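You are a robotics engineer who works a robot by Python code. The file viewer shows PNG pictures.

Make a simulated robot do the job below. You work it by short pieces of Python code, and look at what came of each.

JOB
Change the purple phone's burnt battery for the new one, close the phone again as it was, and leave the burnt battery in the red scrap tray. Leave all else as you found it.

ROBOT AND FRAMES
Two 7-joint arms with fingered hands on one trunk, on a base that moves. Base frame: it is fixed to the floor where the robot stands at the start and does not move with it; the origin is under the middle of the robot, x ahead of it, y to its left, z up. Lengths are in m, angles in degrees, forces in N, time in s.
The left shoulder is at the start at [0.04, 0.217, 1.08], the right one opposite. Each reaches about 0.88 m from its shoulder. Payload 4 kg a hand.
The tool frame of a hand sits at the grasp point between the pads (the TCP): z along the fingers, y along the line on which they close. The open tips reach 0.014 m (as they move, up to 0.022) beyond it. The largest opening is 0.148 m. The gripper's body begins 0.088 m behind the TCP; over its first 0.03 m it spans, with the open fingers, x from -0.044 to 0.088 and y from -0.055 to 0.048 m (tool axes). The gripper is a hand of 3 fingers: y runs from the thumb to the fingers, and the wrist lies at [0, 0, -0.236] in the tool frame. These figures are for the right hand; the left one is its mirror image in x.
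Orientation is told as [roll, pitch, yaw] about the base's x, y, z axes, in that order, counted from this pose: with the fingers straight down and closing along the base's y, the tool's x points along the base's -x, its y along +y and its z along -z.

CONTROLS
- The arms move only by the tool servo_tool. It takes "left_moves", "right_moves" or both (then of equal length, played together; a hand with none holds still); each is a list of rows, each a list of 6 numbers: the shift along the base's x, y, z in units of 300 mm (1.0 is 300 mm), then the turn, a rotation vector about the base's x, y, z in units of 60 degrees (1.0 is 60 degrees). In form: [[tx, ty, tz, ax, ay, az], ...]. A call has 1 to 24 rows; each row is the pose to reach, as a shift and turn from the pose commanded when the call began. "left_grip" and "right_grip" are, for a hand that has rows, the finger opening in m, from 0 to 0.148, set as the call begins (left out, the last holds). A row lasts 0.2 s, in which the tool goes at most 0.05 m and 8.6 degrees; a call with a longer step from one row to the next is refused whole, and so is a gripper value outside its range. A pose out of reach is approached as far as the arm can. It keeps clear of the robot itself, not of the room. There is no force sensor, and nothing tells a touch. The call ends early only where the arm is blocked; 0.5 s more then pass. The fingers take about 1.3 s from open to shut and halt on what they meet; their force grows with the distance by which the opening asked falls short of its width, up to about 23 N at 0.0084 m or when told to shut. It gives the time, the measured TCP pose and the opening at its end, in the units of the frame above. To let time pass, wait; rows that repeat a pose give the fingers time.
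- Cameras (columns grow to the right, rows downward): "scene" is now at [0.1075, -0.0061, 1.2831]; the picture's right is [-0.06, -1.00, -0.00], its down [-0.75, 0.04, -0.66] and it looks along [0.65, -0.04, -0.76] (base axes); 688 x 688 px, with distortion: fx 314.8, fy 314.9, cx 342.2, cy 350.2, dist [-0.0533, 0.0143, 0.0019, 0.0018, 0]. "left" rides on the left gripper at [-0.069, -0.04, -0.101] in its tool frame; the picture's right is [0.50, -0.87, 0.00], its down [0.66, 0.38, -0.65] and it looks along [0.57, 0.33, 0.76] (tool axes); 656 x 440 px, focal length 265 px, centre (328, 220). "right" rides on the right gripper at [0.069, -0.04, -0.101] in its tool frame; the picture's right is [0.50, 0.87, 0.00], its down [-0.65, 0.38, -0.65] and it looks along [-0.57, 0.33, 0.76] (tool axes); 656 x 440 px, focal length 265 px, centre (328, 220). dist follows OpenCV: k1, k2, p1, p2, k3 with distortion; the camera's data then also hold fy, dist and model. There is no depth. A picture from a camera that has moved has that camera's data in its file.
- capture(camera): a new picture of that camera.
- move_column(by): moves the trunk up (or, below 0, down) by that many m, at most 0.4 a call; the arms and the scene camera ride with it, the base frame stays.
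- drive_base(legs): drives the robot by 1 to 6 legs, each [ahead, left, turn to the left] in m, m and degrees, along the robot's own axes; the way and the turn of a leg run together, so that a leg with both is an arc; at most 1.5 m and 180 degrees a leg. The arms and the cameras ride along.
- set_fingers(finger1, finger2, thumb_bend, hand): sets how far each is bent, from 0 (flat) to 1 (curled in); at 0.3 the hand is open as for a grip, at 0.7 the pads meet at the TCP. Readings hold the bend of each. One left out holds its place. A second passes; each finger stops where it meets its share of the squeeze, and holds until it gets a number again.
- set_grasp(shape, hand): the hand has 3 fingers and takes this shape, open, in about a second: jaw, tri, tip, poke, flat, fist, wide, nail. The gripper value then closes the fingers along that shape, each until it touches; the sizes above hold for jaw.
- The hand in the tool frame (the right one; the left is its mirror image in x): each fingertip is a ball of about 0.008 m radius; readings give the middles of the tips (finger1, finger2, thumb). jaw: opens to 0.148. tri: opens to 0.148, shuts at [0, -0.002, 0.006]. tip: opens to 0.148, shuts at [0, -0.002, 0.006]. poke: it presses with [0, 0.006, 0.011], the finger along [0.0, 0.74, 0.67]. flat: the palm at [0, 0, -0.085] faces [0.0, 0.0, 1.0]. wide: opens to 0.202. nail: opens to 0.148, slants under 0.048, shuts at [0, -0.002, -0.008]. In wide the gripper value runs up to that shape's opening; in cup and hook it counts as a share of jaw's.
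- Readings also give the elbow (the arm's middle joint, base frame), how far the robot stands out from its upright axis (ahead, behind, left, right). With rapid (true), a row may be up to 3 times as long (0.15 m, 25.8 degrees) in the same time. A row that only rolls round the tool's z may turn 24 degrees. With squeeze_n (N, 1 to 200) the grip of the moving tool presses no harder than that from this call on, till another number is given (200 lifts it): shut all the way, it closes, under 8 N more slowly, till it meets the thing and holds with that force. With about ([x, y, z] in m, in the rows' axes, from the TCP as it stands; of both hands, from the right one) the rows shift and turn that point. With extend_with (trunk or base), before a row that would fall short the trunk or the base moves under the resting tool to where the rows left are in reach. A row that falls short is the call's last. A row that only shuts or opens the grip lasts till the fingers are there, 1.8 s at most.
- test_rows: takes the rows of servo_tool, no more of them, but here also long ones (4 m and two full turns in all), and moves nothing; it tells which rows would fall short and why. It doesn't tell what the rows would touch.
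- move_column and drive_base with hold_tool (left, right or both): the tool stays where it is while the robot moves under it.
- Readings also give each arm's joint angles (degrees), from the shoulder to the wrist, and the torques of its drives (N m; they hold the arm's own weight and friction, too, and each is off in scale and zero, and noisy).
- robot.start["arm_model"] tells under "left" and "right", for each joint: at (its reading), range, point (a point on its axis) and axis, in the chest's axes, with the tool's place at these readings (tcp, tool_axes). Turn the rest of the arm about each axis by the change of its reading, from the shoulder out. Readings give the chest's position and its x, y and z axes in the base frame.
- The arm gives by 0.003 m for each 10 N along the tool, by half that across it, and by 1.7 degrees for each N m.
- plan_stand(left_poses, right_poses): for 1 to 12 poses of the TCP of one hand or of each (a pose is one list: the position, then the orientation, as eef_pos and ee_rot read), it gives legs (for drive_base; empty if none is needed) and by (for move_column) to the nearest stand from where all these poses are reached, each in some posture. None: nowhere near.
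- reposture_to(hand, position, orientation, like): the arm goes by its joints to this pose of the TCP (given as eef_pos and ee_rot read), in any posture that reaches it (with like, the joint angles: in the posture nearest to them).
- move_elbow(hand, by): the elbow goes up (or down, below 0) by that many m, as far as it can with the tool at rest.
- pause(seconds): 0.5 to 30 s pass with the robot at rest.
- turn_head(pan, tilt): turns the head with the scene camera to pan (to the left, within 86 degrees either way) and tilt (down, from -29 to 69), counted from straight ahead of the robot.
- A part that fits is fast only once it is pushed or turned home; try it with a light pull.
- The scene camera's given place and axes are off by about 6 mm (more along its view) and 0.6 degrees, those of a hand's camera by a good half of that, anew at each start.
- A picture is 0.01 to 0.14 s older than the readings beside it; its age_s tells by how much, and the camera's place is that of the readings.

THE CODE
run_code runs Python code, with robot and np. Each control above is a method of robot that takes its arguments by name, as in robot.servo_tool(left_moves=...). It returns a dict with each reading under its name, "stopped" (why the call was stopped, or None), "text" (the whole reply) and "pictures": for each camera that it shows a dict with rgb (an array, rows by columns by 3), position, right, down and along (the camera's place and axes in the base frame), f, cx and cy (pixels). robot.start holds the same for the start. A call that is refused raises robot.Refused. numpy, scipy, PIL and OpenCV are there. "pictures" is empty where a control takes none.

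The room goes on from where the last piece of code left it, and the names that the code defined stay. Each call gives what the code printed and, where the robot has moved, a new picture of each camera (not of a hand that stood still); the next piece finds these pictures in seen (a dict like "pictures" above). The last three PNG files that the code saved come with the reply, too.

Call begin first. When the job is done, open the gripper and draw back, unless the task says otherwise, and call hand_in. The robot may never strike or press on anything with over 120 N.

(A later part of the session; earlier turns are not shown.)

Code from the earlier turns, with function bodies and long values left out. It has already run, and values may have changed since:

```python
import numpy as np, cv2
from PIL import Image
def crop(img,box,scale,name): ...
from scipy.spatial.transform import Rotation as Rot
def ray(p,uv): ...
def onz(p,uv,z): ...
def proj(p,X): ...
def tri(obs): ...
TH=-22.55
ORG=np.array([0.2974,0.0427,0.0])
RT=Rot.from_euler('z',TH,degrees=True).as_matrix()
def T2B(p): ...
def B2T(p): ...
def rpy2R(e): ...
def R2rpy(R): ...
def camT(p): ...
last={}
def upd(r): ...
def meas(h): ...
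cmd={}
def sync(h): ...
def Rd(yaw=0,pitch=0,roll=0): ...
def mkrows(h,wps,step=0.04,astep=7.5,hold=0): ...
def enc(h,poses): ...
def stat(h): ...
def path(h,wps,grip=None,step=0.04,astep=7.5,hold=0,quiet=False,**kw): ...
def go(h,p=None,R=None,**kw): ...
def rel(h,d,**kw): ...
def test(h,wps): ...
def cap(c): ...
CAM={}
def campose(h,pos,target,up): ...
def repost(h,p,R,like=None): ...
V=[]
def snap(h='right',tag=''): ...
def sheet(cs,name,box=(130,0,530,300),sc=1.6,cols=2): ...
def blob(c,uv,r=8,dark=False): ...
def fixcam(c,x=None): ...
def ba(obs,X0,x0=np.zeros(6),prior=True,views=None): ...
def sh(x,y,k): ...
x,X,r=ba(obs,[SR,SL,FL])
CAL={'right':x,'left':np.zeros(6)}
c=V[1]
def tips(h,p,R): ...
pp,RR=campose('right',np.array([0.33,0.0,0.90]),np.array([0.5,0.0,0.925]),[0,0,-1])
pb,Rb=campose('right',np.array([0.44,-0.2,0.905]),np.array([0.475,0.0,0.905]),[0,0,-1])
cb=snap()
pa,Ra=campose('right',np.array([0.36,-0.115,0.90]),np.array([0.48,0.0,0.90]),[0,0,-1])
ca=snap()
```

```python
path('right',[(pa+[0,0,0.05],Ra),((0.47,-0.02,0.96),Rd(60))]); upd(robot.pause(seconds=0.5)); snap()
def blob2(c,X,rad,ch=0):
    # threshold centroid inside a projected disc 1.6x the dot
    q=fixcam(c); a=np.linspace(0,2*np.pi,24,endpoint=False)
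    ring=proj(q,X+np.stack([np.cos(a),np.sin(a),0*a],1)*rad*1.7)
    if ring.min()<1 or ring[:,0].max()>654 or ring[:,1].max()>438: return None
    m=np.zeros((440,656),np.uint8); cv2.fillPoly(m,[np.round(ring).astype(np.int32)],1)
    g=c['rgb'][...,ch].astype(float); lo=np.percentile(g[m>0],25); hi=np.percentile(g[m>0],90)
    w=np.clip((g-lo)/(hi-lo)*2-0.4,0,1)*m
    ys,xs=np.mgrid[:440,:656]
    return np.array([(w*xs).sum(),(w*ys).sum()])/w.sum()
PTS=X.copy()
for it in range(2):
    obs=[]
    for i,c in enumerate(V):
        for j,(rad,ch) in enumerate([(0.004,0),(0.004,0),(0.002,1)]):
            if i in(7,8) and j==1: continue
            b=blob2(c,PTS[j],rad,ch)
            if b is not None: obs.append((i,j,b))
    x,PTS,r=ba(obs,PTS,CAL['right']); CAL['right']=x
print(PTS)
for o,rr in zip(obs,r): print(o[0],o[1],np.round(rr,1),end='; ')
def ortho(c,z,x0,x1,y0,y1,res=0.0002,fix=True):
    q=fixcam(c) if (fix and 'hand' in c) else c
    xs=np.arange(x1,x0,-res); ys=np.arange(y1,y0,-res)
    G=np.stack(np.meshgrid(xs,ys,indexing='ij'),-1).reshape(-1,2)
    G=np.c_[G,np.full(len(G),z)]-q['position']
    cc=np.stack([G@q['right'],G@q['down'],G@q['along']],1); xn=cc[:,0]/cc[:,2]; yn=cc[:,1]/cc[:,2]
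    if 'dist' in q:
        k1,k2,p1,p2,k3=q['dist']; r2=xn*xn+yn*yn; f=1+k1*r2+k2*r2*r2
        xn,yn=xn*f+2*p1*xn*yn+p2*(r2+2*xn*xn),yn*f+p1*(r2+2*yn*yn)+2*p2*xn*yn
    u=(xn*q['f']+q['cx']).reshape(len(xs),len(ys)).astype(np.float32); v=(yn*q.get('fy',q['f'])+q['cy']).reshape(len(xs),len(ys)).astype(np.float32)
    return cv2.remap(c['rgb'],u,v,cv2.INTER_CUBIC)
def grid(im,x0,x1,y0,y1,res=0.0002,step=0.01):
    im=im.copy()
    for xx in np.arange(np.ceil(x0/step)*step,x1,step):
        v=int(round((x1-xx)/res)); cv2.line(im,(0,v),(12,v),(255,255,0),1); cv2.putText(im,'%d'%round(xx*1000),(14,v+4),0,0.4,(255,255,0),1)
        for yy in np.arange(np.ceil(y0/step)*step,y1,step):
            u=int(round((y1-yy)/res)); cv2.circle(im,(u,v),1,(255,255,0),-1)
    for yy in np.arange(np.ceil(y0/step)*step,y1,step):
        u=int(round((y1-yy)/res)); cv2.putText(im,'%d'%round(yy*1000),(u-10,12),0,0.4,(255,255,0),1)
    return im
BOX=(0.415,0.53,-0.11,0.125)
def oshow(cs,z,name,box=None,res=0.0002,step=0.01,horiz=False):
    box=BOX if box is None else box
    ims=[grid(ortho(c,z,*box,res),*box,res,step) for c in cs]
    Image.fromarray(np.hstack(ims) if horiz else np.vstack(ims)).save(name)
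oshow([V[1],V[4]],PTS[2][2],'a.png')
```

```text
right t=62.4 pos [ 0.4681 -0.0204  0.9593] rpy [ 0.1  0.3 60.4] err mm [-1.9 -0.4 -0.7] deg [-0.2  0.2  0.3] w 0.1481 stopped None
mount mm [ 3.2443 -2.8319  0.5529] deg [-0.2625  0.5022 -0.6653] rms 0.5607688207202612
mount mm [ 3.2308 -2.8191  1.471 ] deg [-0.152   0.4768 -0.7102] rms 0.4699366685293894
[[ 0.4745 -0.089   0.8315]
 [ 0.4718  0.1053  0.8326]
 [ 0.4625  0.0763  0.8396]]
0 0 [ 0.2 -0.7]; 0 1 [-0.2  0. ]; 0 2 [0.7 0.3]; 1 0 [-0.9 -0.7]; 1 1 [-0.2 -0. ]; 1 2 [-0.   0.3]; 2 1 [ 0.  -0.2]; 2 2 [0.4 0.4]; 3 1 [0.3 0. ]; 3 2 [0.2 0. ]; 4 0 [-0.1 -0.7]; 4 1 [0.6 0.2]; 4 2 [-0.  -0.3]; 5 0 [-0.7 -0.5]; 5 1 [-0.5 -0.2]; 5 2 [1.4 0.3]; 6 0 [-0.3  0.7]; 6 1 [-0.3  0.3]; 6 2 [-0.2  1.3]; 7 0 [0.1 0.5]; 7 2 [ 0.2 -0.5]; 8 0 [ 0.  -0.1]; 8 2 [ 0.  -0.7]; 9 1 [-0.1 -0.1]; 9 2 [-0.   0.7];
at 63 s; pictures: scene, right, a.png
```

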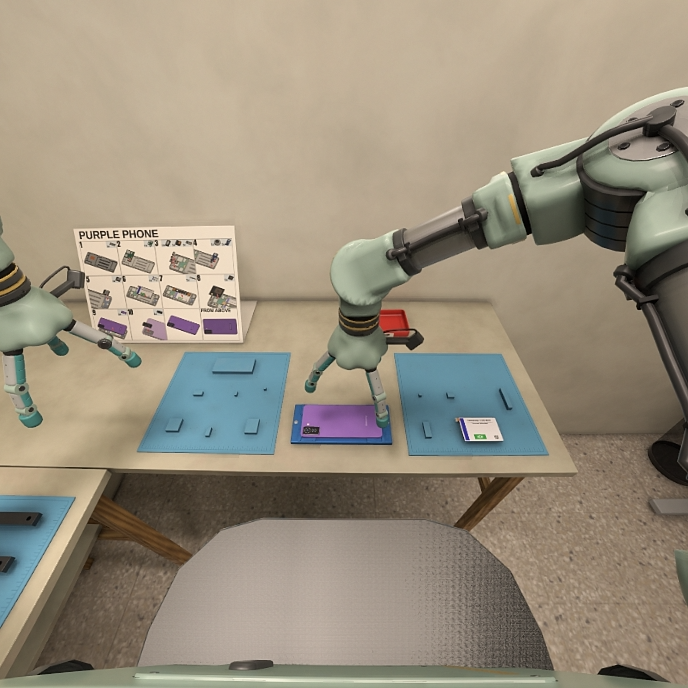

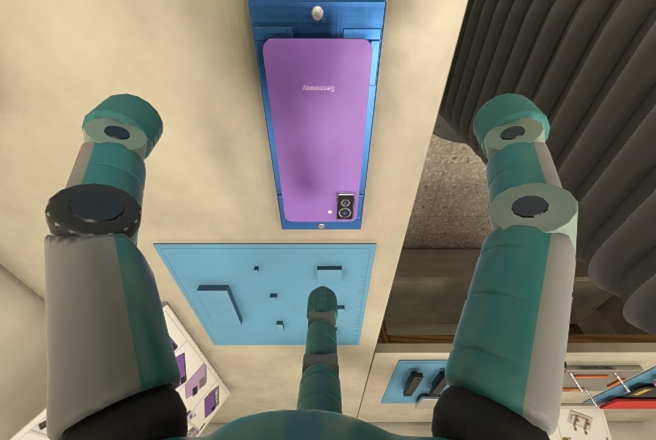

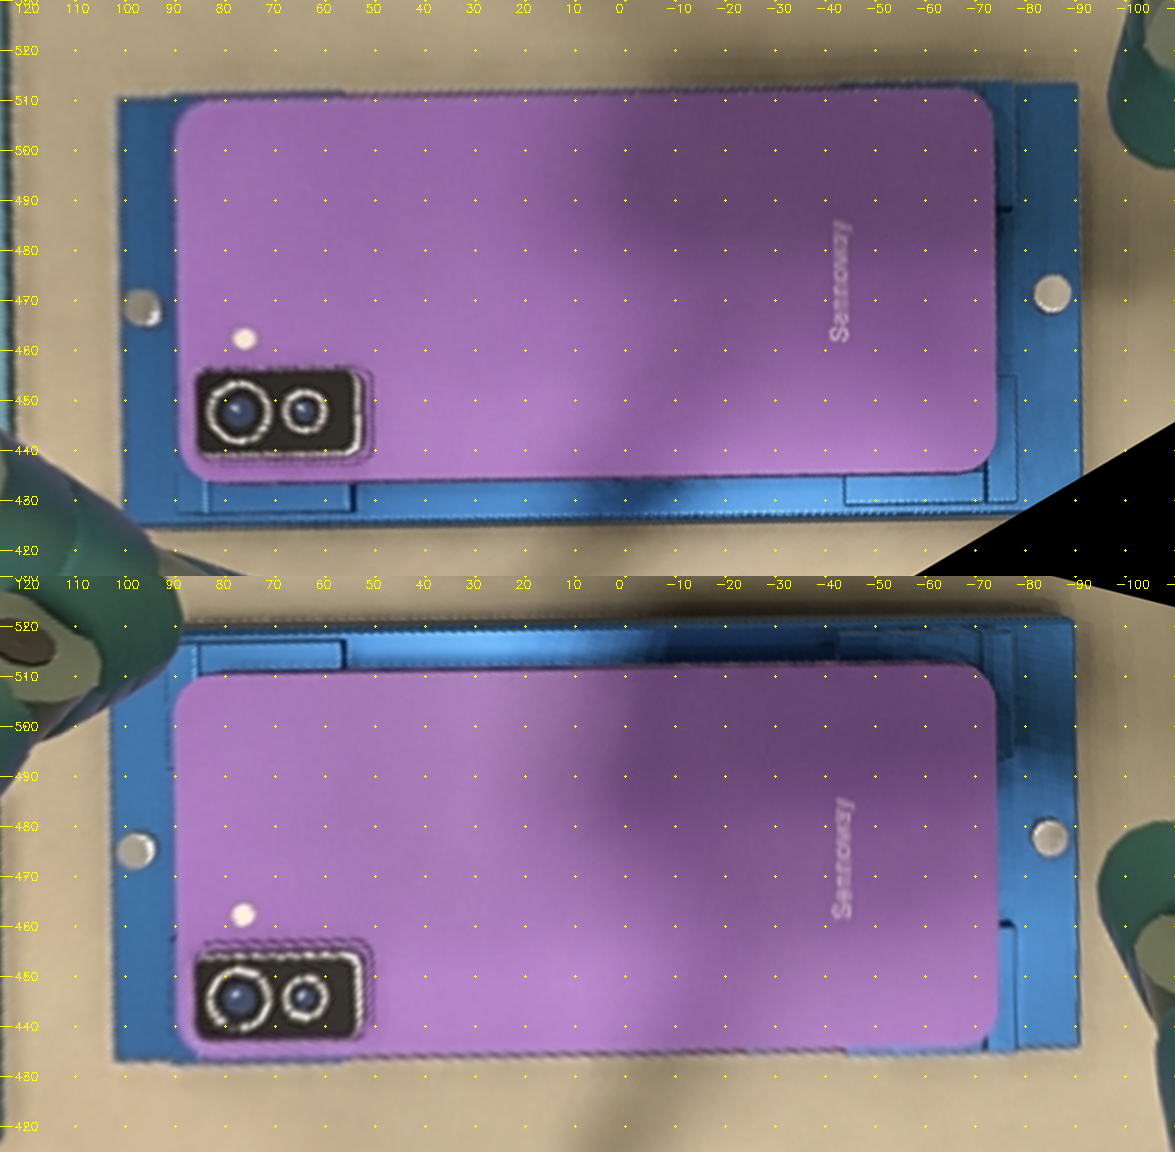

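```python
def reframe(dp,dth):
    global ORG,RT,TH,PTS
    dp=np.array(dp,float); Q=Rot.from_euler('z',dth,degrees=True).as_matrix()
    ORG=T2B(dp); TH+=dth; RT=Rot.from_euler('z',TH,degrees=True).as_matrix()
    for c in V:
        c['position']=Q.T@(c['position']-dp); c['tp']=Q.T@(c['tp']-dp); c['tR']=Q.T@c['tR']
        for k in('right','down','along'): c[k]=Q.T@c[k]
    for h in cmd: cmd[h]=(Q.T@(cmd[h][0]-dp),Q.T@cmd[h][1])
    PTS=(PTS-dp)@Q
reframe((0.4732,0.0080,0),0.8); print(PTS,TH,ORG)
BOX=(-0.055,0.055,-0.115,0.115)
go('right',(-0.05,-0.05,1.0),Rd(90))
def grip(h,w,n=1,**kw): return path(h,[(None,None)],grip=w,hold=n-1,quiet=True,**kw)
FT={}
for shp in ('jaw','tip','nail'):
    upd(robot.set_grasp(shape=shp,hand='right'))
    for w in (0.12,0.10,0.08,0.06,0.048,0.04,0.03,0.02,0.01,0.0):
        grip('right',w,2); FT[shp,w]=np.array(last['right_fingertips'])
        print(shp,w,last['right_grip_width'],last['right_bend'],last['right_fingertips'])
        if w in(0.1,0.04): FT[shp,w,'im']=(cap('right')['rgb'],cap('scene')['rgb'])
Image.fromarray(np.vstack([np.hstack([FT[s_,w,'im'][0] for w in(0.1,0.04)]) for s_ in('jaw','tip','nail')])).save('a.png')
```

```text
[[-0.     -0.097   0.8315]
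 [-0.0001  0.0973  0.8326]
 [-0.0097  0.0685  0.8396]] -21.75 [ 0.7375 -0.1314  0.    ]
right t=64.4 pos [-0.0477 -0.0482  1.0027] rpy [-0.2  0.1 90.1] err mm [2.3 1.8 2.7] deg [-0.1 -0.2  0.2] w 0.1481 stopped None
jaw 0.12 0.1143 [0.39, 0.39, 0.39] [[0.0557, 0.0332, 0.0061], [-0.0561, 0.0328, 0.0062], [0.0004, -0.0679, 0.0061]]
jaw 0.1 0.0984 [0.43, 0.43, 0.44] [[0.05, 0.0287, 0.0061], [-0.0502, 0.029, 0.0059], [0.0006, -0.0577, 0.0056]]
jaw 0.08 0.0795 [0.49, 0.49, 0.48] [[0.0405, 0.0232, 0.0053], [-0.041, 0.0243, 0.0063], [0.0004, -0.048, 0.0063]]
jaw 0.06 0.0585 [0.54, 0.54, 0.54] [[0.0331, 0.0184, 0.0061], [-0.0319, 0.0191, 0.0066], [-0.0005, -0.0379, 0.0059]]
jaw 0.048 0.0469 [0.57, 0.57, 0.57] [[0.0265, 0.015, 0.0057], [-0.0268, 0.0152, 0.0067], [-0.0001, -0.0325, 0.0059]]
jaw 0.04 0.0383 [0.61, 0.61, 0.59] [[0.0224, 0.0128, 0.0059], [-0.0223, 0.0124, 0.0059], [0.0006, -0.0271, 0.0064]]
jaw 0.03 0.0281 [0.68, 0.68, 0.62] [[0.0122, 0.0074, 0.0019], [-0.0119, 0.0064, 0.0036], [-0.0006, -0.0178, 0.0037]]
jaw 0.02 0.019 [0.66, 0.66, 0.65] [[0.014, 0.0076, 0.006], [-0.014, 0.0081, 0.0058], [-0.0008, -0.016, 0.0061]]
jaw 0.01 0.0108 [0.68, 0.68, 0.67] [[0.0111, 0.0059, 0.0054], [-0.0114, 0.0054, 0.0057], [-0.0004, -0.0131, 0.0063]]
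jaw 0.0 0.0 [0.71, 0.71, 0.7] [[0.0052, 0.0045, 0.0058], [-0.005, 0.0031, 0.006], [0.0003, -0.0052, 0.0058]]
tip 0.12 0.1174 [0.38, 0.38, 0.38] [[0.0591, 0.0338, 0.0061], [-0.0588, 0.0338, 0.0064], [0.0005, -0.0672, 0.006]]
tip 0.1 0.0988 [0.43, 0.43, 0.43] [[0.0506, 0.0286, 0.0056], [-0.0499, 0.0292, 0.006], [0.0001, -0.0576, 0.0059]]
tip 0.08 0.0789 [0.49, 0.49, 0.49] [[0.041, 0.0234, 0.0053], [-0.04, 0.023, 0.0059], [-0.0006, -0.0477, 0.0058]]
tip 0.06 0.0587 [0.54, 0.54, 0.54] [[0.0315, 0.0197, 0.0059], [-0.0325, 0.019, 0.006], [0.0, -0.0387, 0.0059]]
tip 0.048 0.0485 [0.57, 0.57, 0.57] [[0.0265, 0.0162, 0.0062], [-0.0267, 0.0154, 0.0055], [-0.0001, -0.0321, 0.0061]]
tip 0.04 0.0383 [0.6, 0.6, 0.6] [[0.0235, 0.0139, 0.0057], [-0.0234, 0.0145, 0.0056], [0.0003, -0.0268, 0.0068]]
tip 0.03 0.0302 [0.67, 0.67, 0.62] [[0.0136, 0.0082, 0.0032], [-0.0142, 0.0075, 0.0024], [-0.0003, -0.0186, 0.0024]]
tip 0.02 0.0201 [0.65, 0.65, 0.64] [[0.0152, 0.0084, 0.0044], [-0.0151, 0.0087, 0.0055], [-0.0002, -0.0177, 0.0049]]
tip 0.01 0.0095 [0.69, 0.69, 0.67] [[0.0088, 0.0045, 0.0053], [-0.0088, 0.0049, 0.0056], [-0.0002, -0.012, 0.0054]]
tip 0.0 0.0002 [0.71, 0.71, 0.7] [[0.0051, 0.0031, 0.0055], [-0.0055, 0.003, 0.0067], [-0.0006, -0.005, 0.0066]]
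nail 0.12 0.1182 [0.38, 0.38, 0.39] [[0.059, 0.0344, 0.0053], [-0.059, 0.0338, 0.0067], [0.0001, -0.0678, 0.0059]]
nail 0.1 0.0979 [0.43, 0.43, 0.44] [[0.0499, 0.0287, 0.0062], [-0.0495, 0.0287, 0.0063], [0.0006, -0.0576, 0.0061]]
nail 0.08 0.0797 [0.49, 0.48, 0.48] [[0.0406, 0.0243, 0.0062], [-0.0419, 0.0237, 0.0051], [0.0002, -0.0477, 0.0055]]
nail 0.06 0.0592 [0.6, 0.61, 0.5] [[0.0271, 0.0148, -0.0008], [-0.0264, 0.0157, -0.0025], [-0.0002, -0.0336, -0.0006]]
nail 0.048 0.0485 [0.61, 0.61, 0.49] [[0.027, 0.0163, -0.0076], [-0.0279, 0.0162, -0.0077], [-0.0001, -0.0316, -0.0078]]
nail 0.04 0.0398 [0.64, 0.64, 0.52] [[0.024, 0.0139, -0.0083], [-0.0231, 0.0139, -0.008], [-0.0003, -0.0278, -0.009]]
nail 0.03 0.0289 [0.67, 0.67, 0.55] [[0.0206, 0.0104, -0.0086], [-0.02, 0.0106, -0.0089], [0.0006, -0.0224, -0.0075]]
nail 0.02 0.0203 [0.7, 0.7, 0.57] [[0.0162, 0.0088, -0.0091], [-0.0146, 0.0087, -0.0091], [0.0007, -0.0182, -0.0087]]
nail 0.01 0.0111 [0.73, 0.73, 0.61] [[0.0108, 0.0064, -0.0084], [-0.0114, 0.0065, -0.0087], [0.0009, -0.014, -0.0082]]
nail 0.0 0.0 [0.75, 0.75, 0.84] [[0.0054, 0.0038, -0.01], [-0.0058, 0.0032, -0.008], [-0.0004, -0.0062, -0.0088]]
at 107 s; pictures: scene, right, a.png
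```

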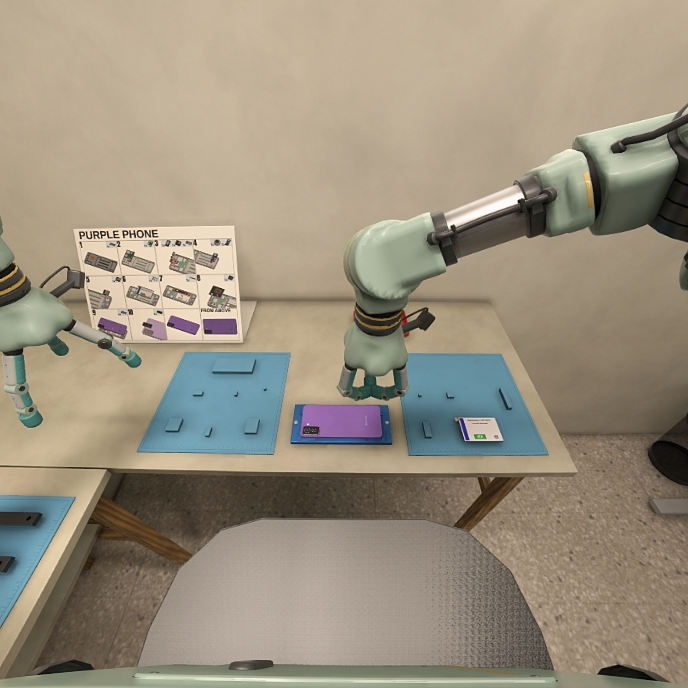

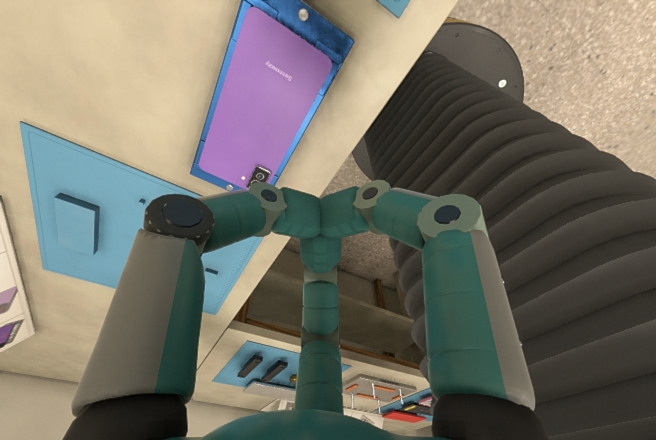

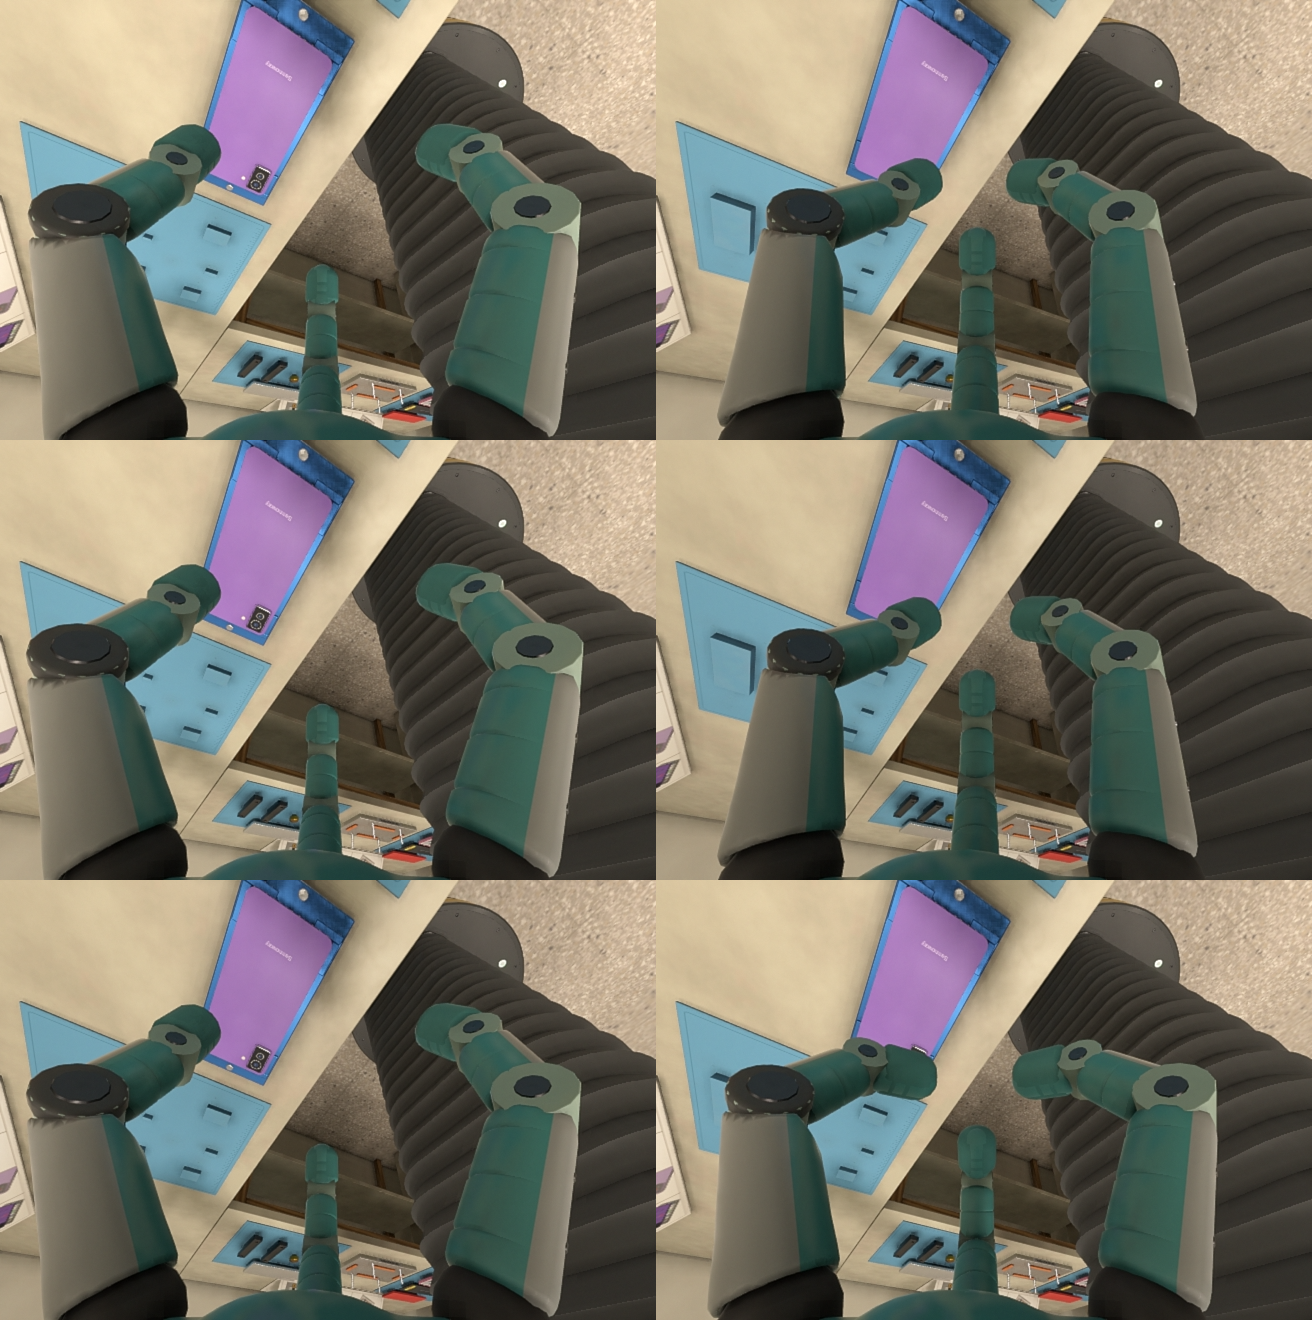

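```python
upd(robot.set_grasp(shape='jaw',hand='right'))
def plane(c,o,eu,ev,W,H,res=0.0001,fix=True):
    q=fixcam(c) if (fix and 'hand' in c) else c
    us=np.arange(0,W,res); vs=np.arange(0,H,res)
    G=np.array(o)+us[None,:,None]*np.array(eu)+vs[:,None,None]*np.array(ev)-q['position']
    d=G@q['along']; u=(G@q['right']/d*q['f']+q['cx']).astype(np.float32); v=(G@q['down']/d*q['f']+q['cy']).astype(np.float32)
    return cv2.remap(c['rgb'],u,v,cv2.INTER_CUBIC)
def vshow(c,o,eu,W,H,res=0.0001):
    im=plane(c,o,eu,(0,0,-1),W,H,res)
    for z in np.arange(np.floor(o[2]*500)/500,o[2]-H,-0.002):
        v=int(round((o[2]-z)/res)); cv2.putText(im,'%d'%round(z*1000),(0,v+4),0,0.4,(255,255,0),1)
        for u in range(40,im.shape[1],100): cv2.line(im,(u,v),(u+5,v),(255,255,0),1)
    return im
Image.fromarray(np.vstack([vshow(V[7],(-0.06,-0.082,0.85),(1,0,0),0.12,0.034),vshow(V[8],(-0.038,0.03,0.85),(0,-1,0),0.12,0.034),vshow(V[8],(-0.06,-0.082,0.85),(1,0,0),0.12,0.034)])).save('a.png')
oshow([V[1],V[4]],0.8305,'b.png')
```

```text
at 108 s; pictures: scene, right, a.png, b.png
```

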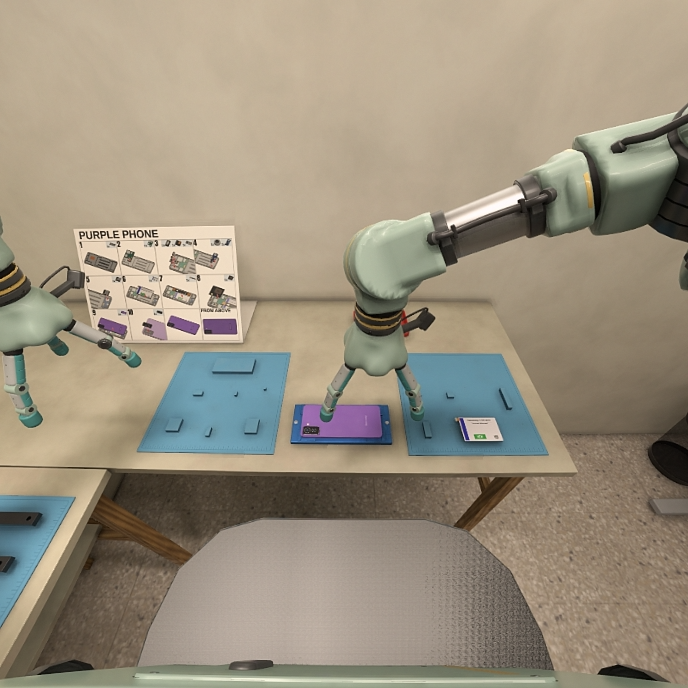

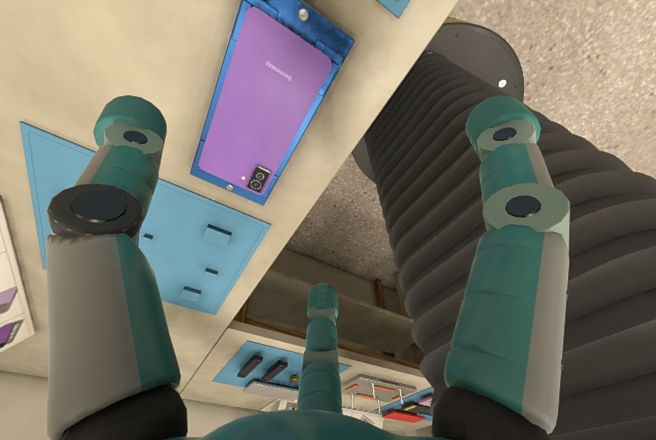

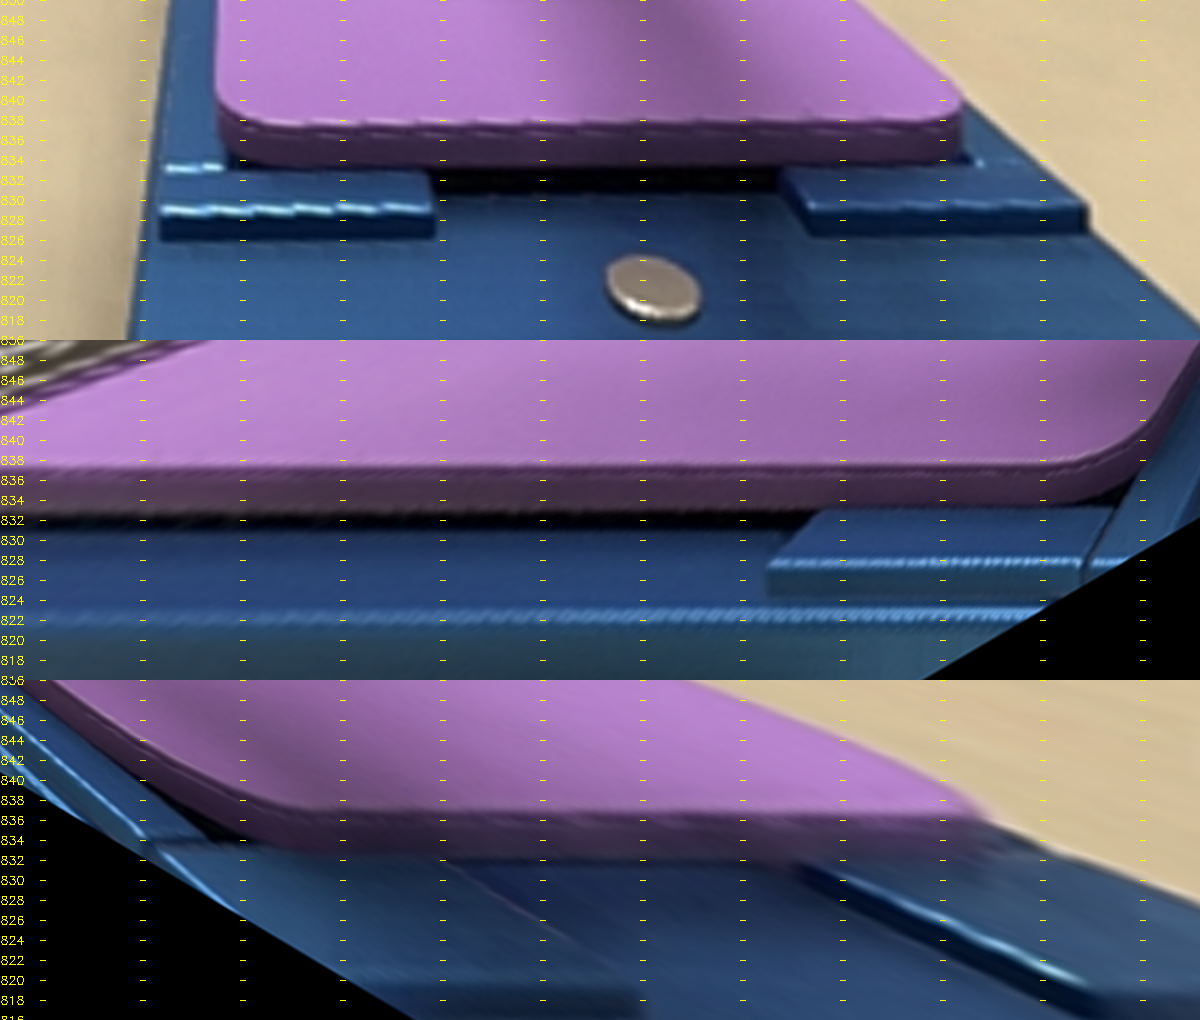

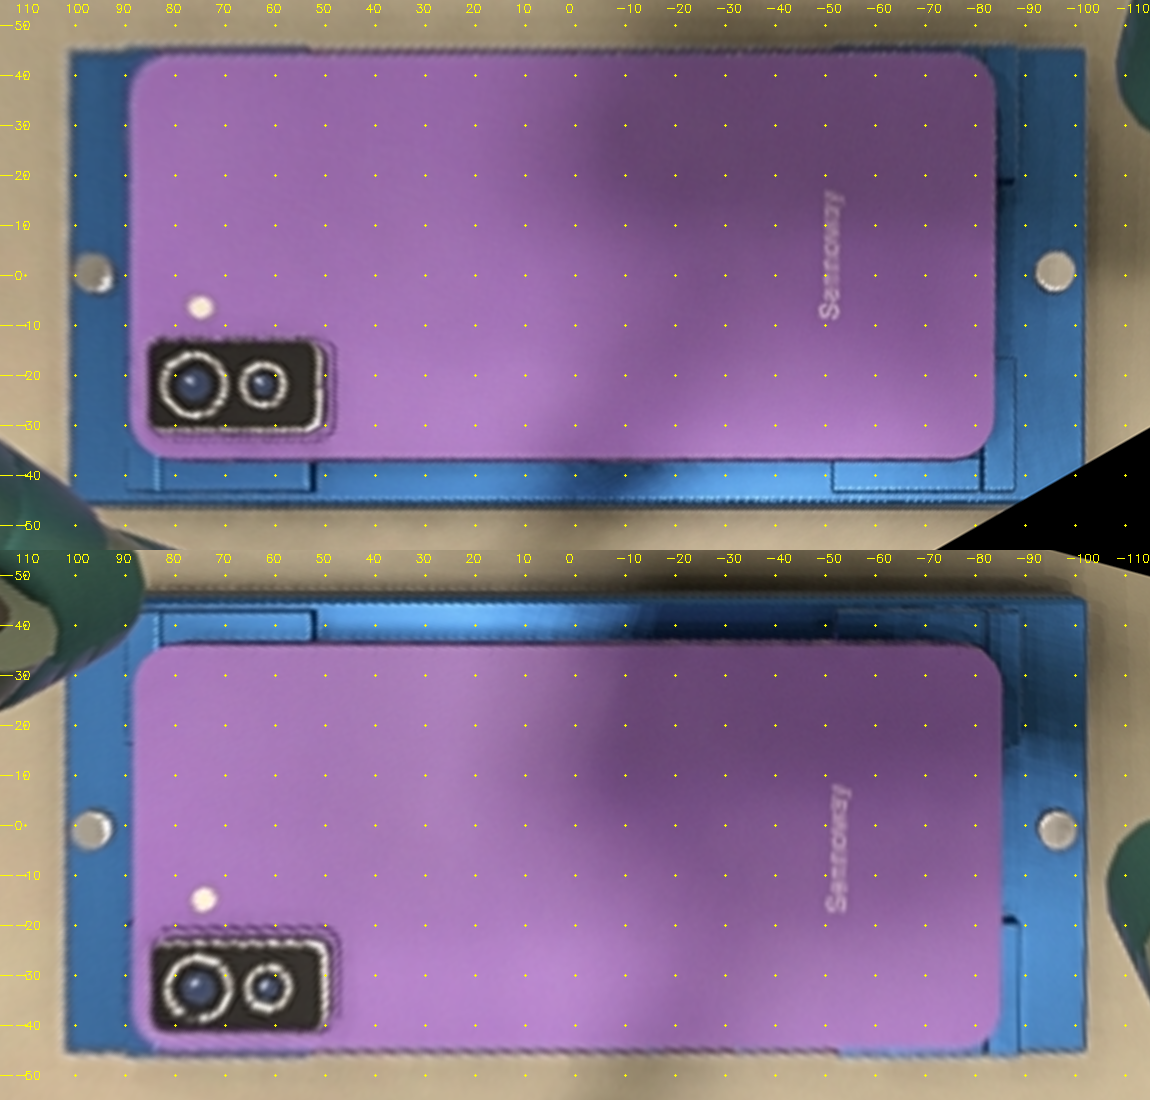

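```python
def look(h,p,R,tag=''):
    go(h,p,R,quiet=True); upd(robot.pause(seconds=0.5)); stat(h); return snap(h,tag)
n0=len(V)
look('right',(0.04,-0.26,0.96),Rd(90),'rm')
look('right',(-0.01,-0.29,0.90),Rd(150),'rm')
look('right',(-0.01,-0.29,0.90),Rd(70),'rm')
look('right',(-0.01,-0.29,0.90),Rd(-20),'rm')
look('right',(0.05,-0.27,0.96),Rd(-20),'rm')
oshow([V[n0],V[n0+4]],0.829,'a.png',box=(-0.10,0.22,-0.44,-0.11),res=0.0005,step=0.02,horiz=True)
sheet(V[n0:n0+4],'b.png')
```

```text
right t=110.3 pos [ 0.0386 -0.2623  0.958 ] rpy [-0.1 -0.1 90. ] err mm [-1.4 -2.3 -2. ] deg [ 0.1 -0.1  0. ] w 0.147 stopped None
right t=113.0 pos [-0.0099 -0.2904  0.9003] rpy [  0.1   0.  150. ] err mm [ 0.1 -0.4  0.3] deg [-0.1  0.   0. ] w 0.147 stopped None
right t=116.7 pos [-0.01   -0.2905  0.9   ] rpy [-0.1  0.1 70. ] err mm [-0.  -0.5  0. ] deg [-0.1 -0.1 -0. ] w 0.147 stopped None
right t=120.2 pos [-0.0098 -0.2899  0.9001] rpy [ -0.4   0.2 -20. ] err mm [0.2 0.1 0.1] deg [-0.3  0.3 -0. ] w 0.147 stopped None
right t=121.8 pos [ 0.0484 -0.2706  0.96  ] rpy [ -0.4   0.2 -20. ] err mm [-1.6 -0.6  0. ] deg [-0.3  0.3 -0. ] w 0.147 stopped None
at 122 s; pictures: scene, right, a.png, b.png
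```

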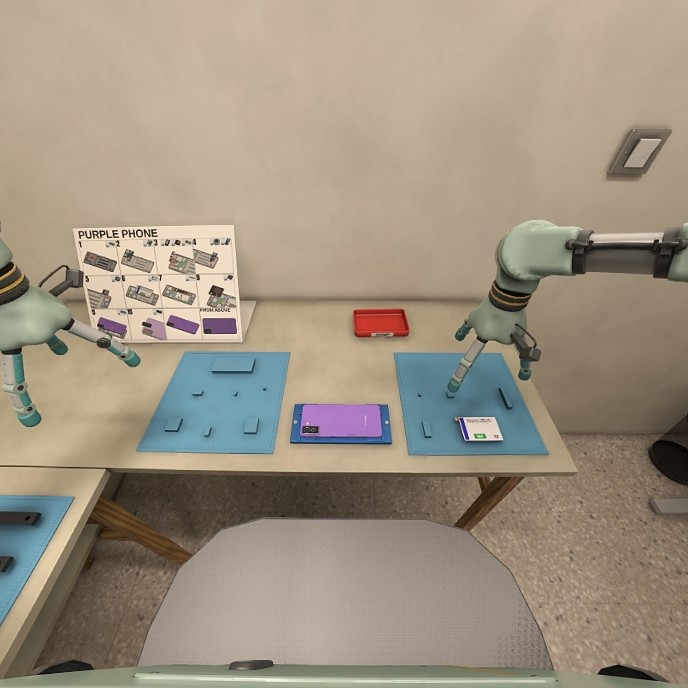

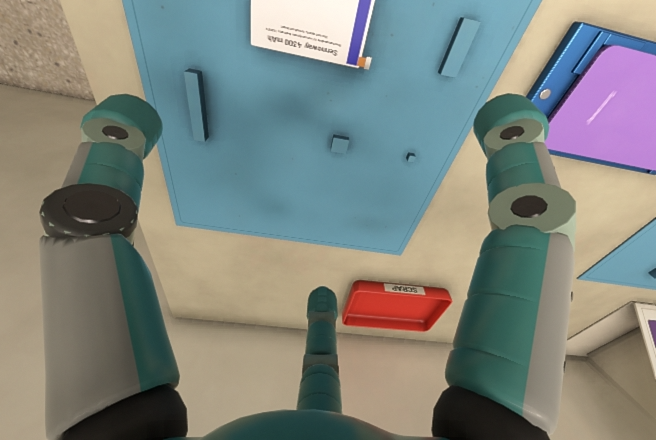

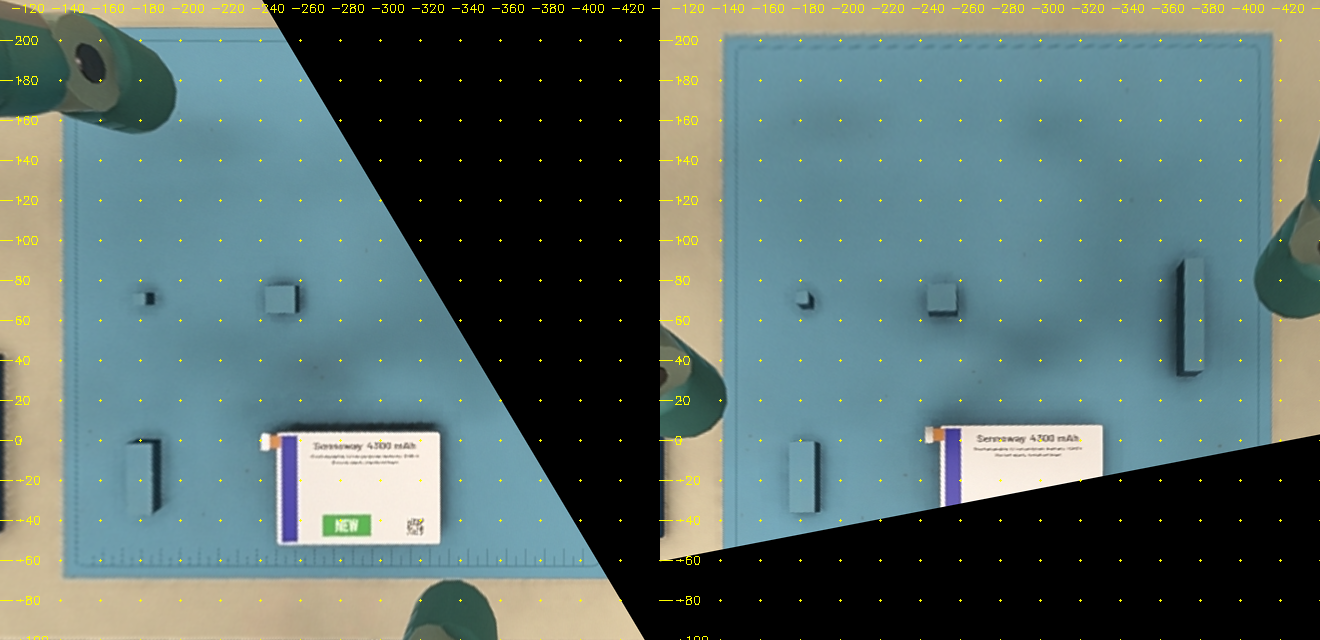

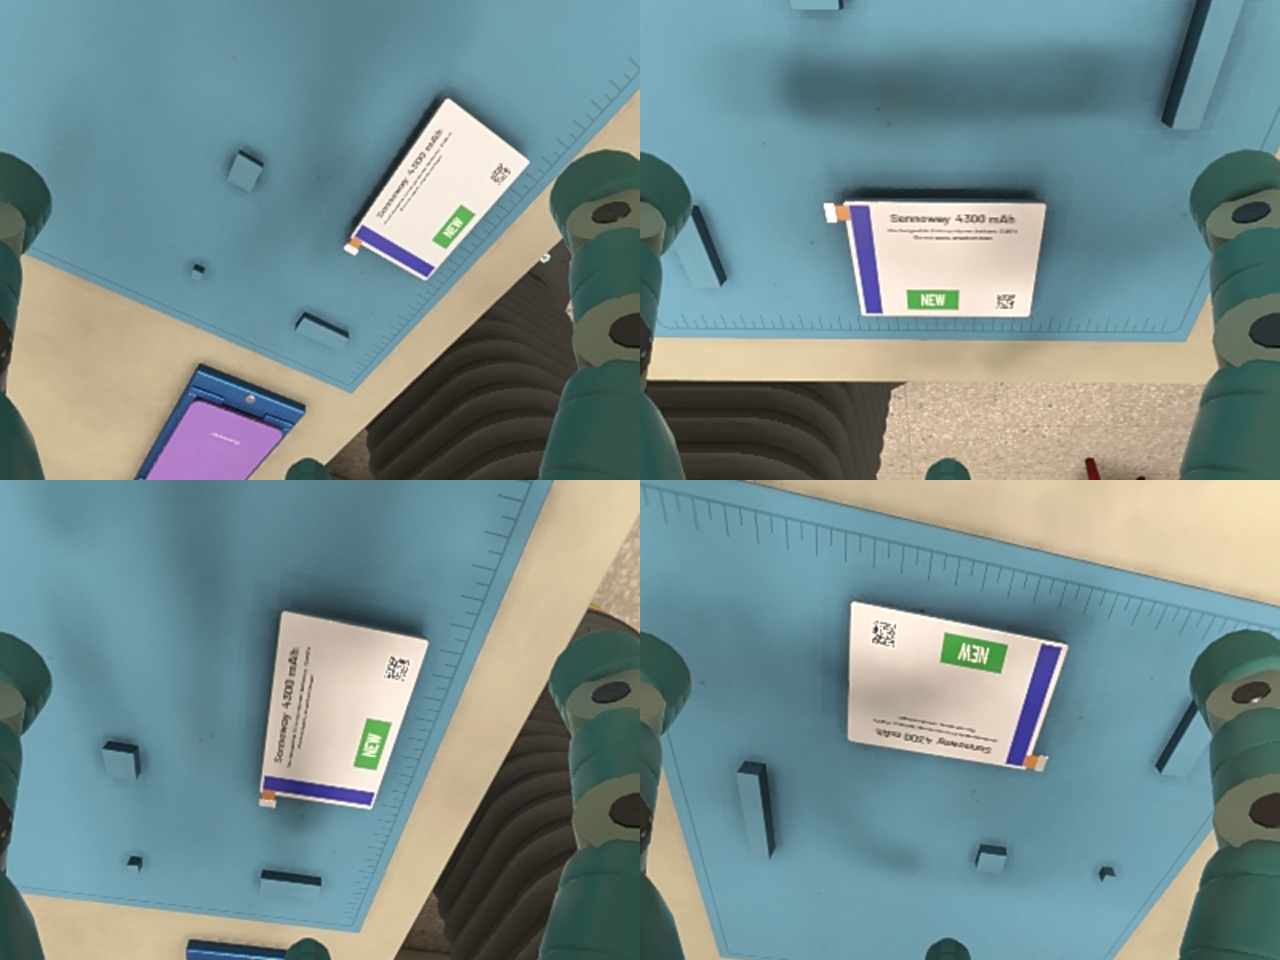

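```python
go('right',(-0.03,-0.33,1.0),Rd(40))
upd(robot.pause(seconds=0.5)); stat('left')
# align my record of the left command with the measured pose
sync('left'); nl=len(V)
look('left',(0.13,0.26,0.93),Rd(0),'lm')
look('left',(0.13,0.26,0.92),Rd(90),'lm')
look('left',(0.03,0.24,0.93),Rd(170),'lm')
look('left',(0.0,0.02,0.91),Rd(170),'ph')
look('left',(0.0,0.01,0.90),Rd(110),'ph')
look('left',(0.0,0.0,0.90),Rd(50),'ph')
look('left',(0.0,0.0,0.90),Rd(-10),'ph'); print(last['left_joint angles'])
look('left',(0.0,0.0,0.90),Rd(-70),'ph'); print(last['left_joint angles'])
sheet(V[nl:nl+8],'b.png',sc=0.85,cols=4)
```

```text
right t=123.9 pos [-0.0281 -0.3322  1.0016] rpy [ 0.3  0.1 40. ] err mm [ 1.9 -2.2  1.6] deg [ 0.2  0.3 -0.1] w 0.147 stopped None
left t=124.4 pos [-0.0487  0.4129  1.0527] rpy [ 0.  -0.1 18.6] err mm [-1.2  0.2  2.7] deg [ 0.  -0.1 -0.5] w 0.1478 stopped None
left t=127.3 pos [0.1268 0.2557 0.9283] rpy [ 0.  -0.1  0.4] err mm [-3.2 -4.3 -1.7] deg [ 0.  -0.1  0.4] w 0.1478 stopped None
left t=130.7 pos [0.1287 0.2602 0.9202] rpy [ 0.  -0.1 90.3] err mm [-1.3  0.2  0.2] deg [0.1 0.  0.3] w 0.1478 stopped None
left t=134.6 pos [0.0312 0.2384 0.931 ] rpy [ -0.3   0.  170.2] err mm [ 1.2 -1.6  1. ] deg [ 0.3 -0.1  0.2] w 0.1478 stopped None
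left t=136.9 pos [0.0009 0.0177 0.9106] rpy [ -0.3   0.  170.2] err mm [ 0.9 -2.3  0.6] deg [ 0.3 -0.1  0.2] w 0.1478 stopped None
left t=140.1 pos [-0.0003  0.0087  0.9009] rpy [  0.2  -0.1 110.4] err mm [-0.3 -1.3  0.9] deg [0.  0.2 0.5] w 0.1478 stopped None
left t=142.7 pos [ 0.     -0.0022  0.9007] rpy [ 0.3  0.  50.4] err mm [ 0.  -2.2  0.7] deg [0.2 0.2 0.4] w 0.1478 stopped None
left t=145.3 pos [ 0.0005 -0.0005  0.9011] rpy [-0.2  0.1 -9.7] err mm [ 0.5 -0.5  1.1] deg [-0.2  0.1  0.4] w 0.1478 stopped None
[98.1, 10.4, -115.4, 95.2, -105.4, 77.2, -39.0]
left t=147.8 pos [-0.001  -0.0001  0.9   ] rpy [  0.    0.1 -69.7] err mm [-1.  -0.1  0. ] deg [0.1 0.  0.3] w 0.1478 stopped None
[100.5, 9.1, -119.1, 95.3, -101.6, 73.0, -98.0]
at 148 s; pictures: scene, right, left, b.png
```

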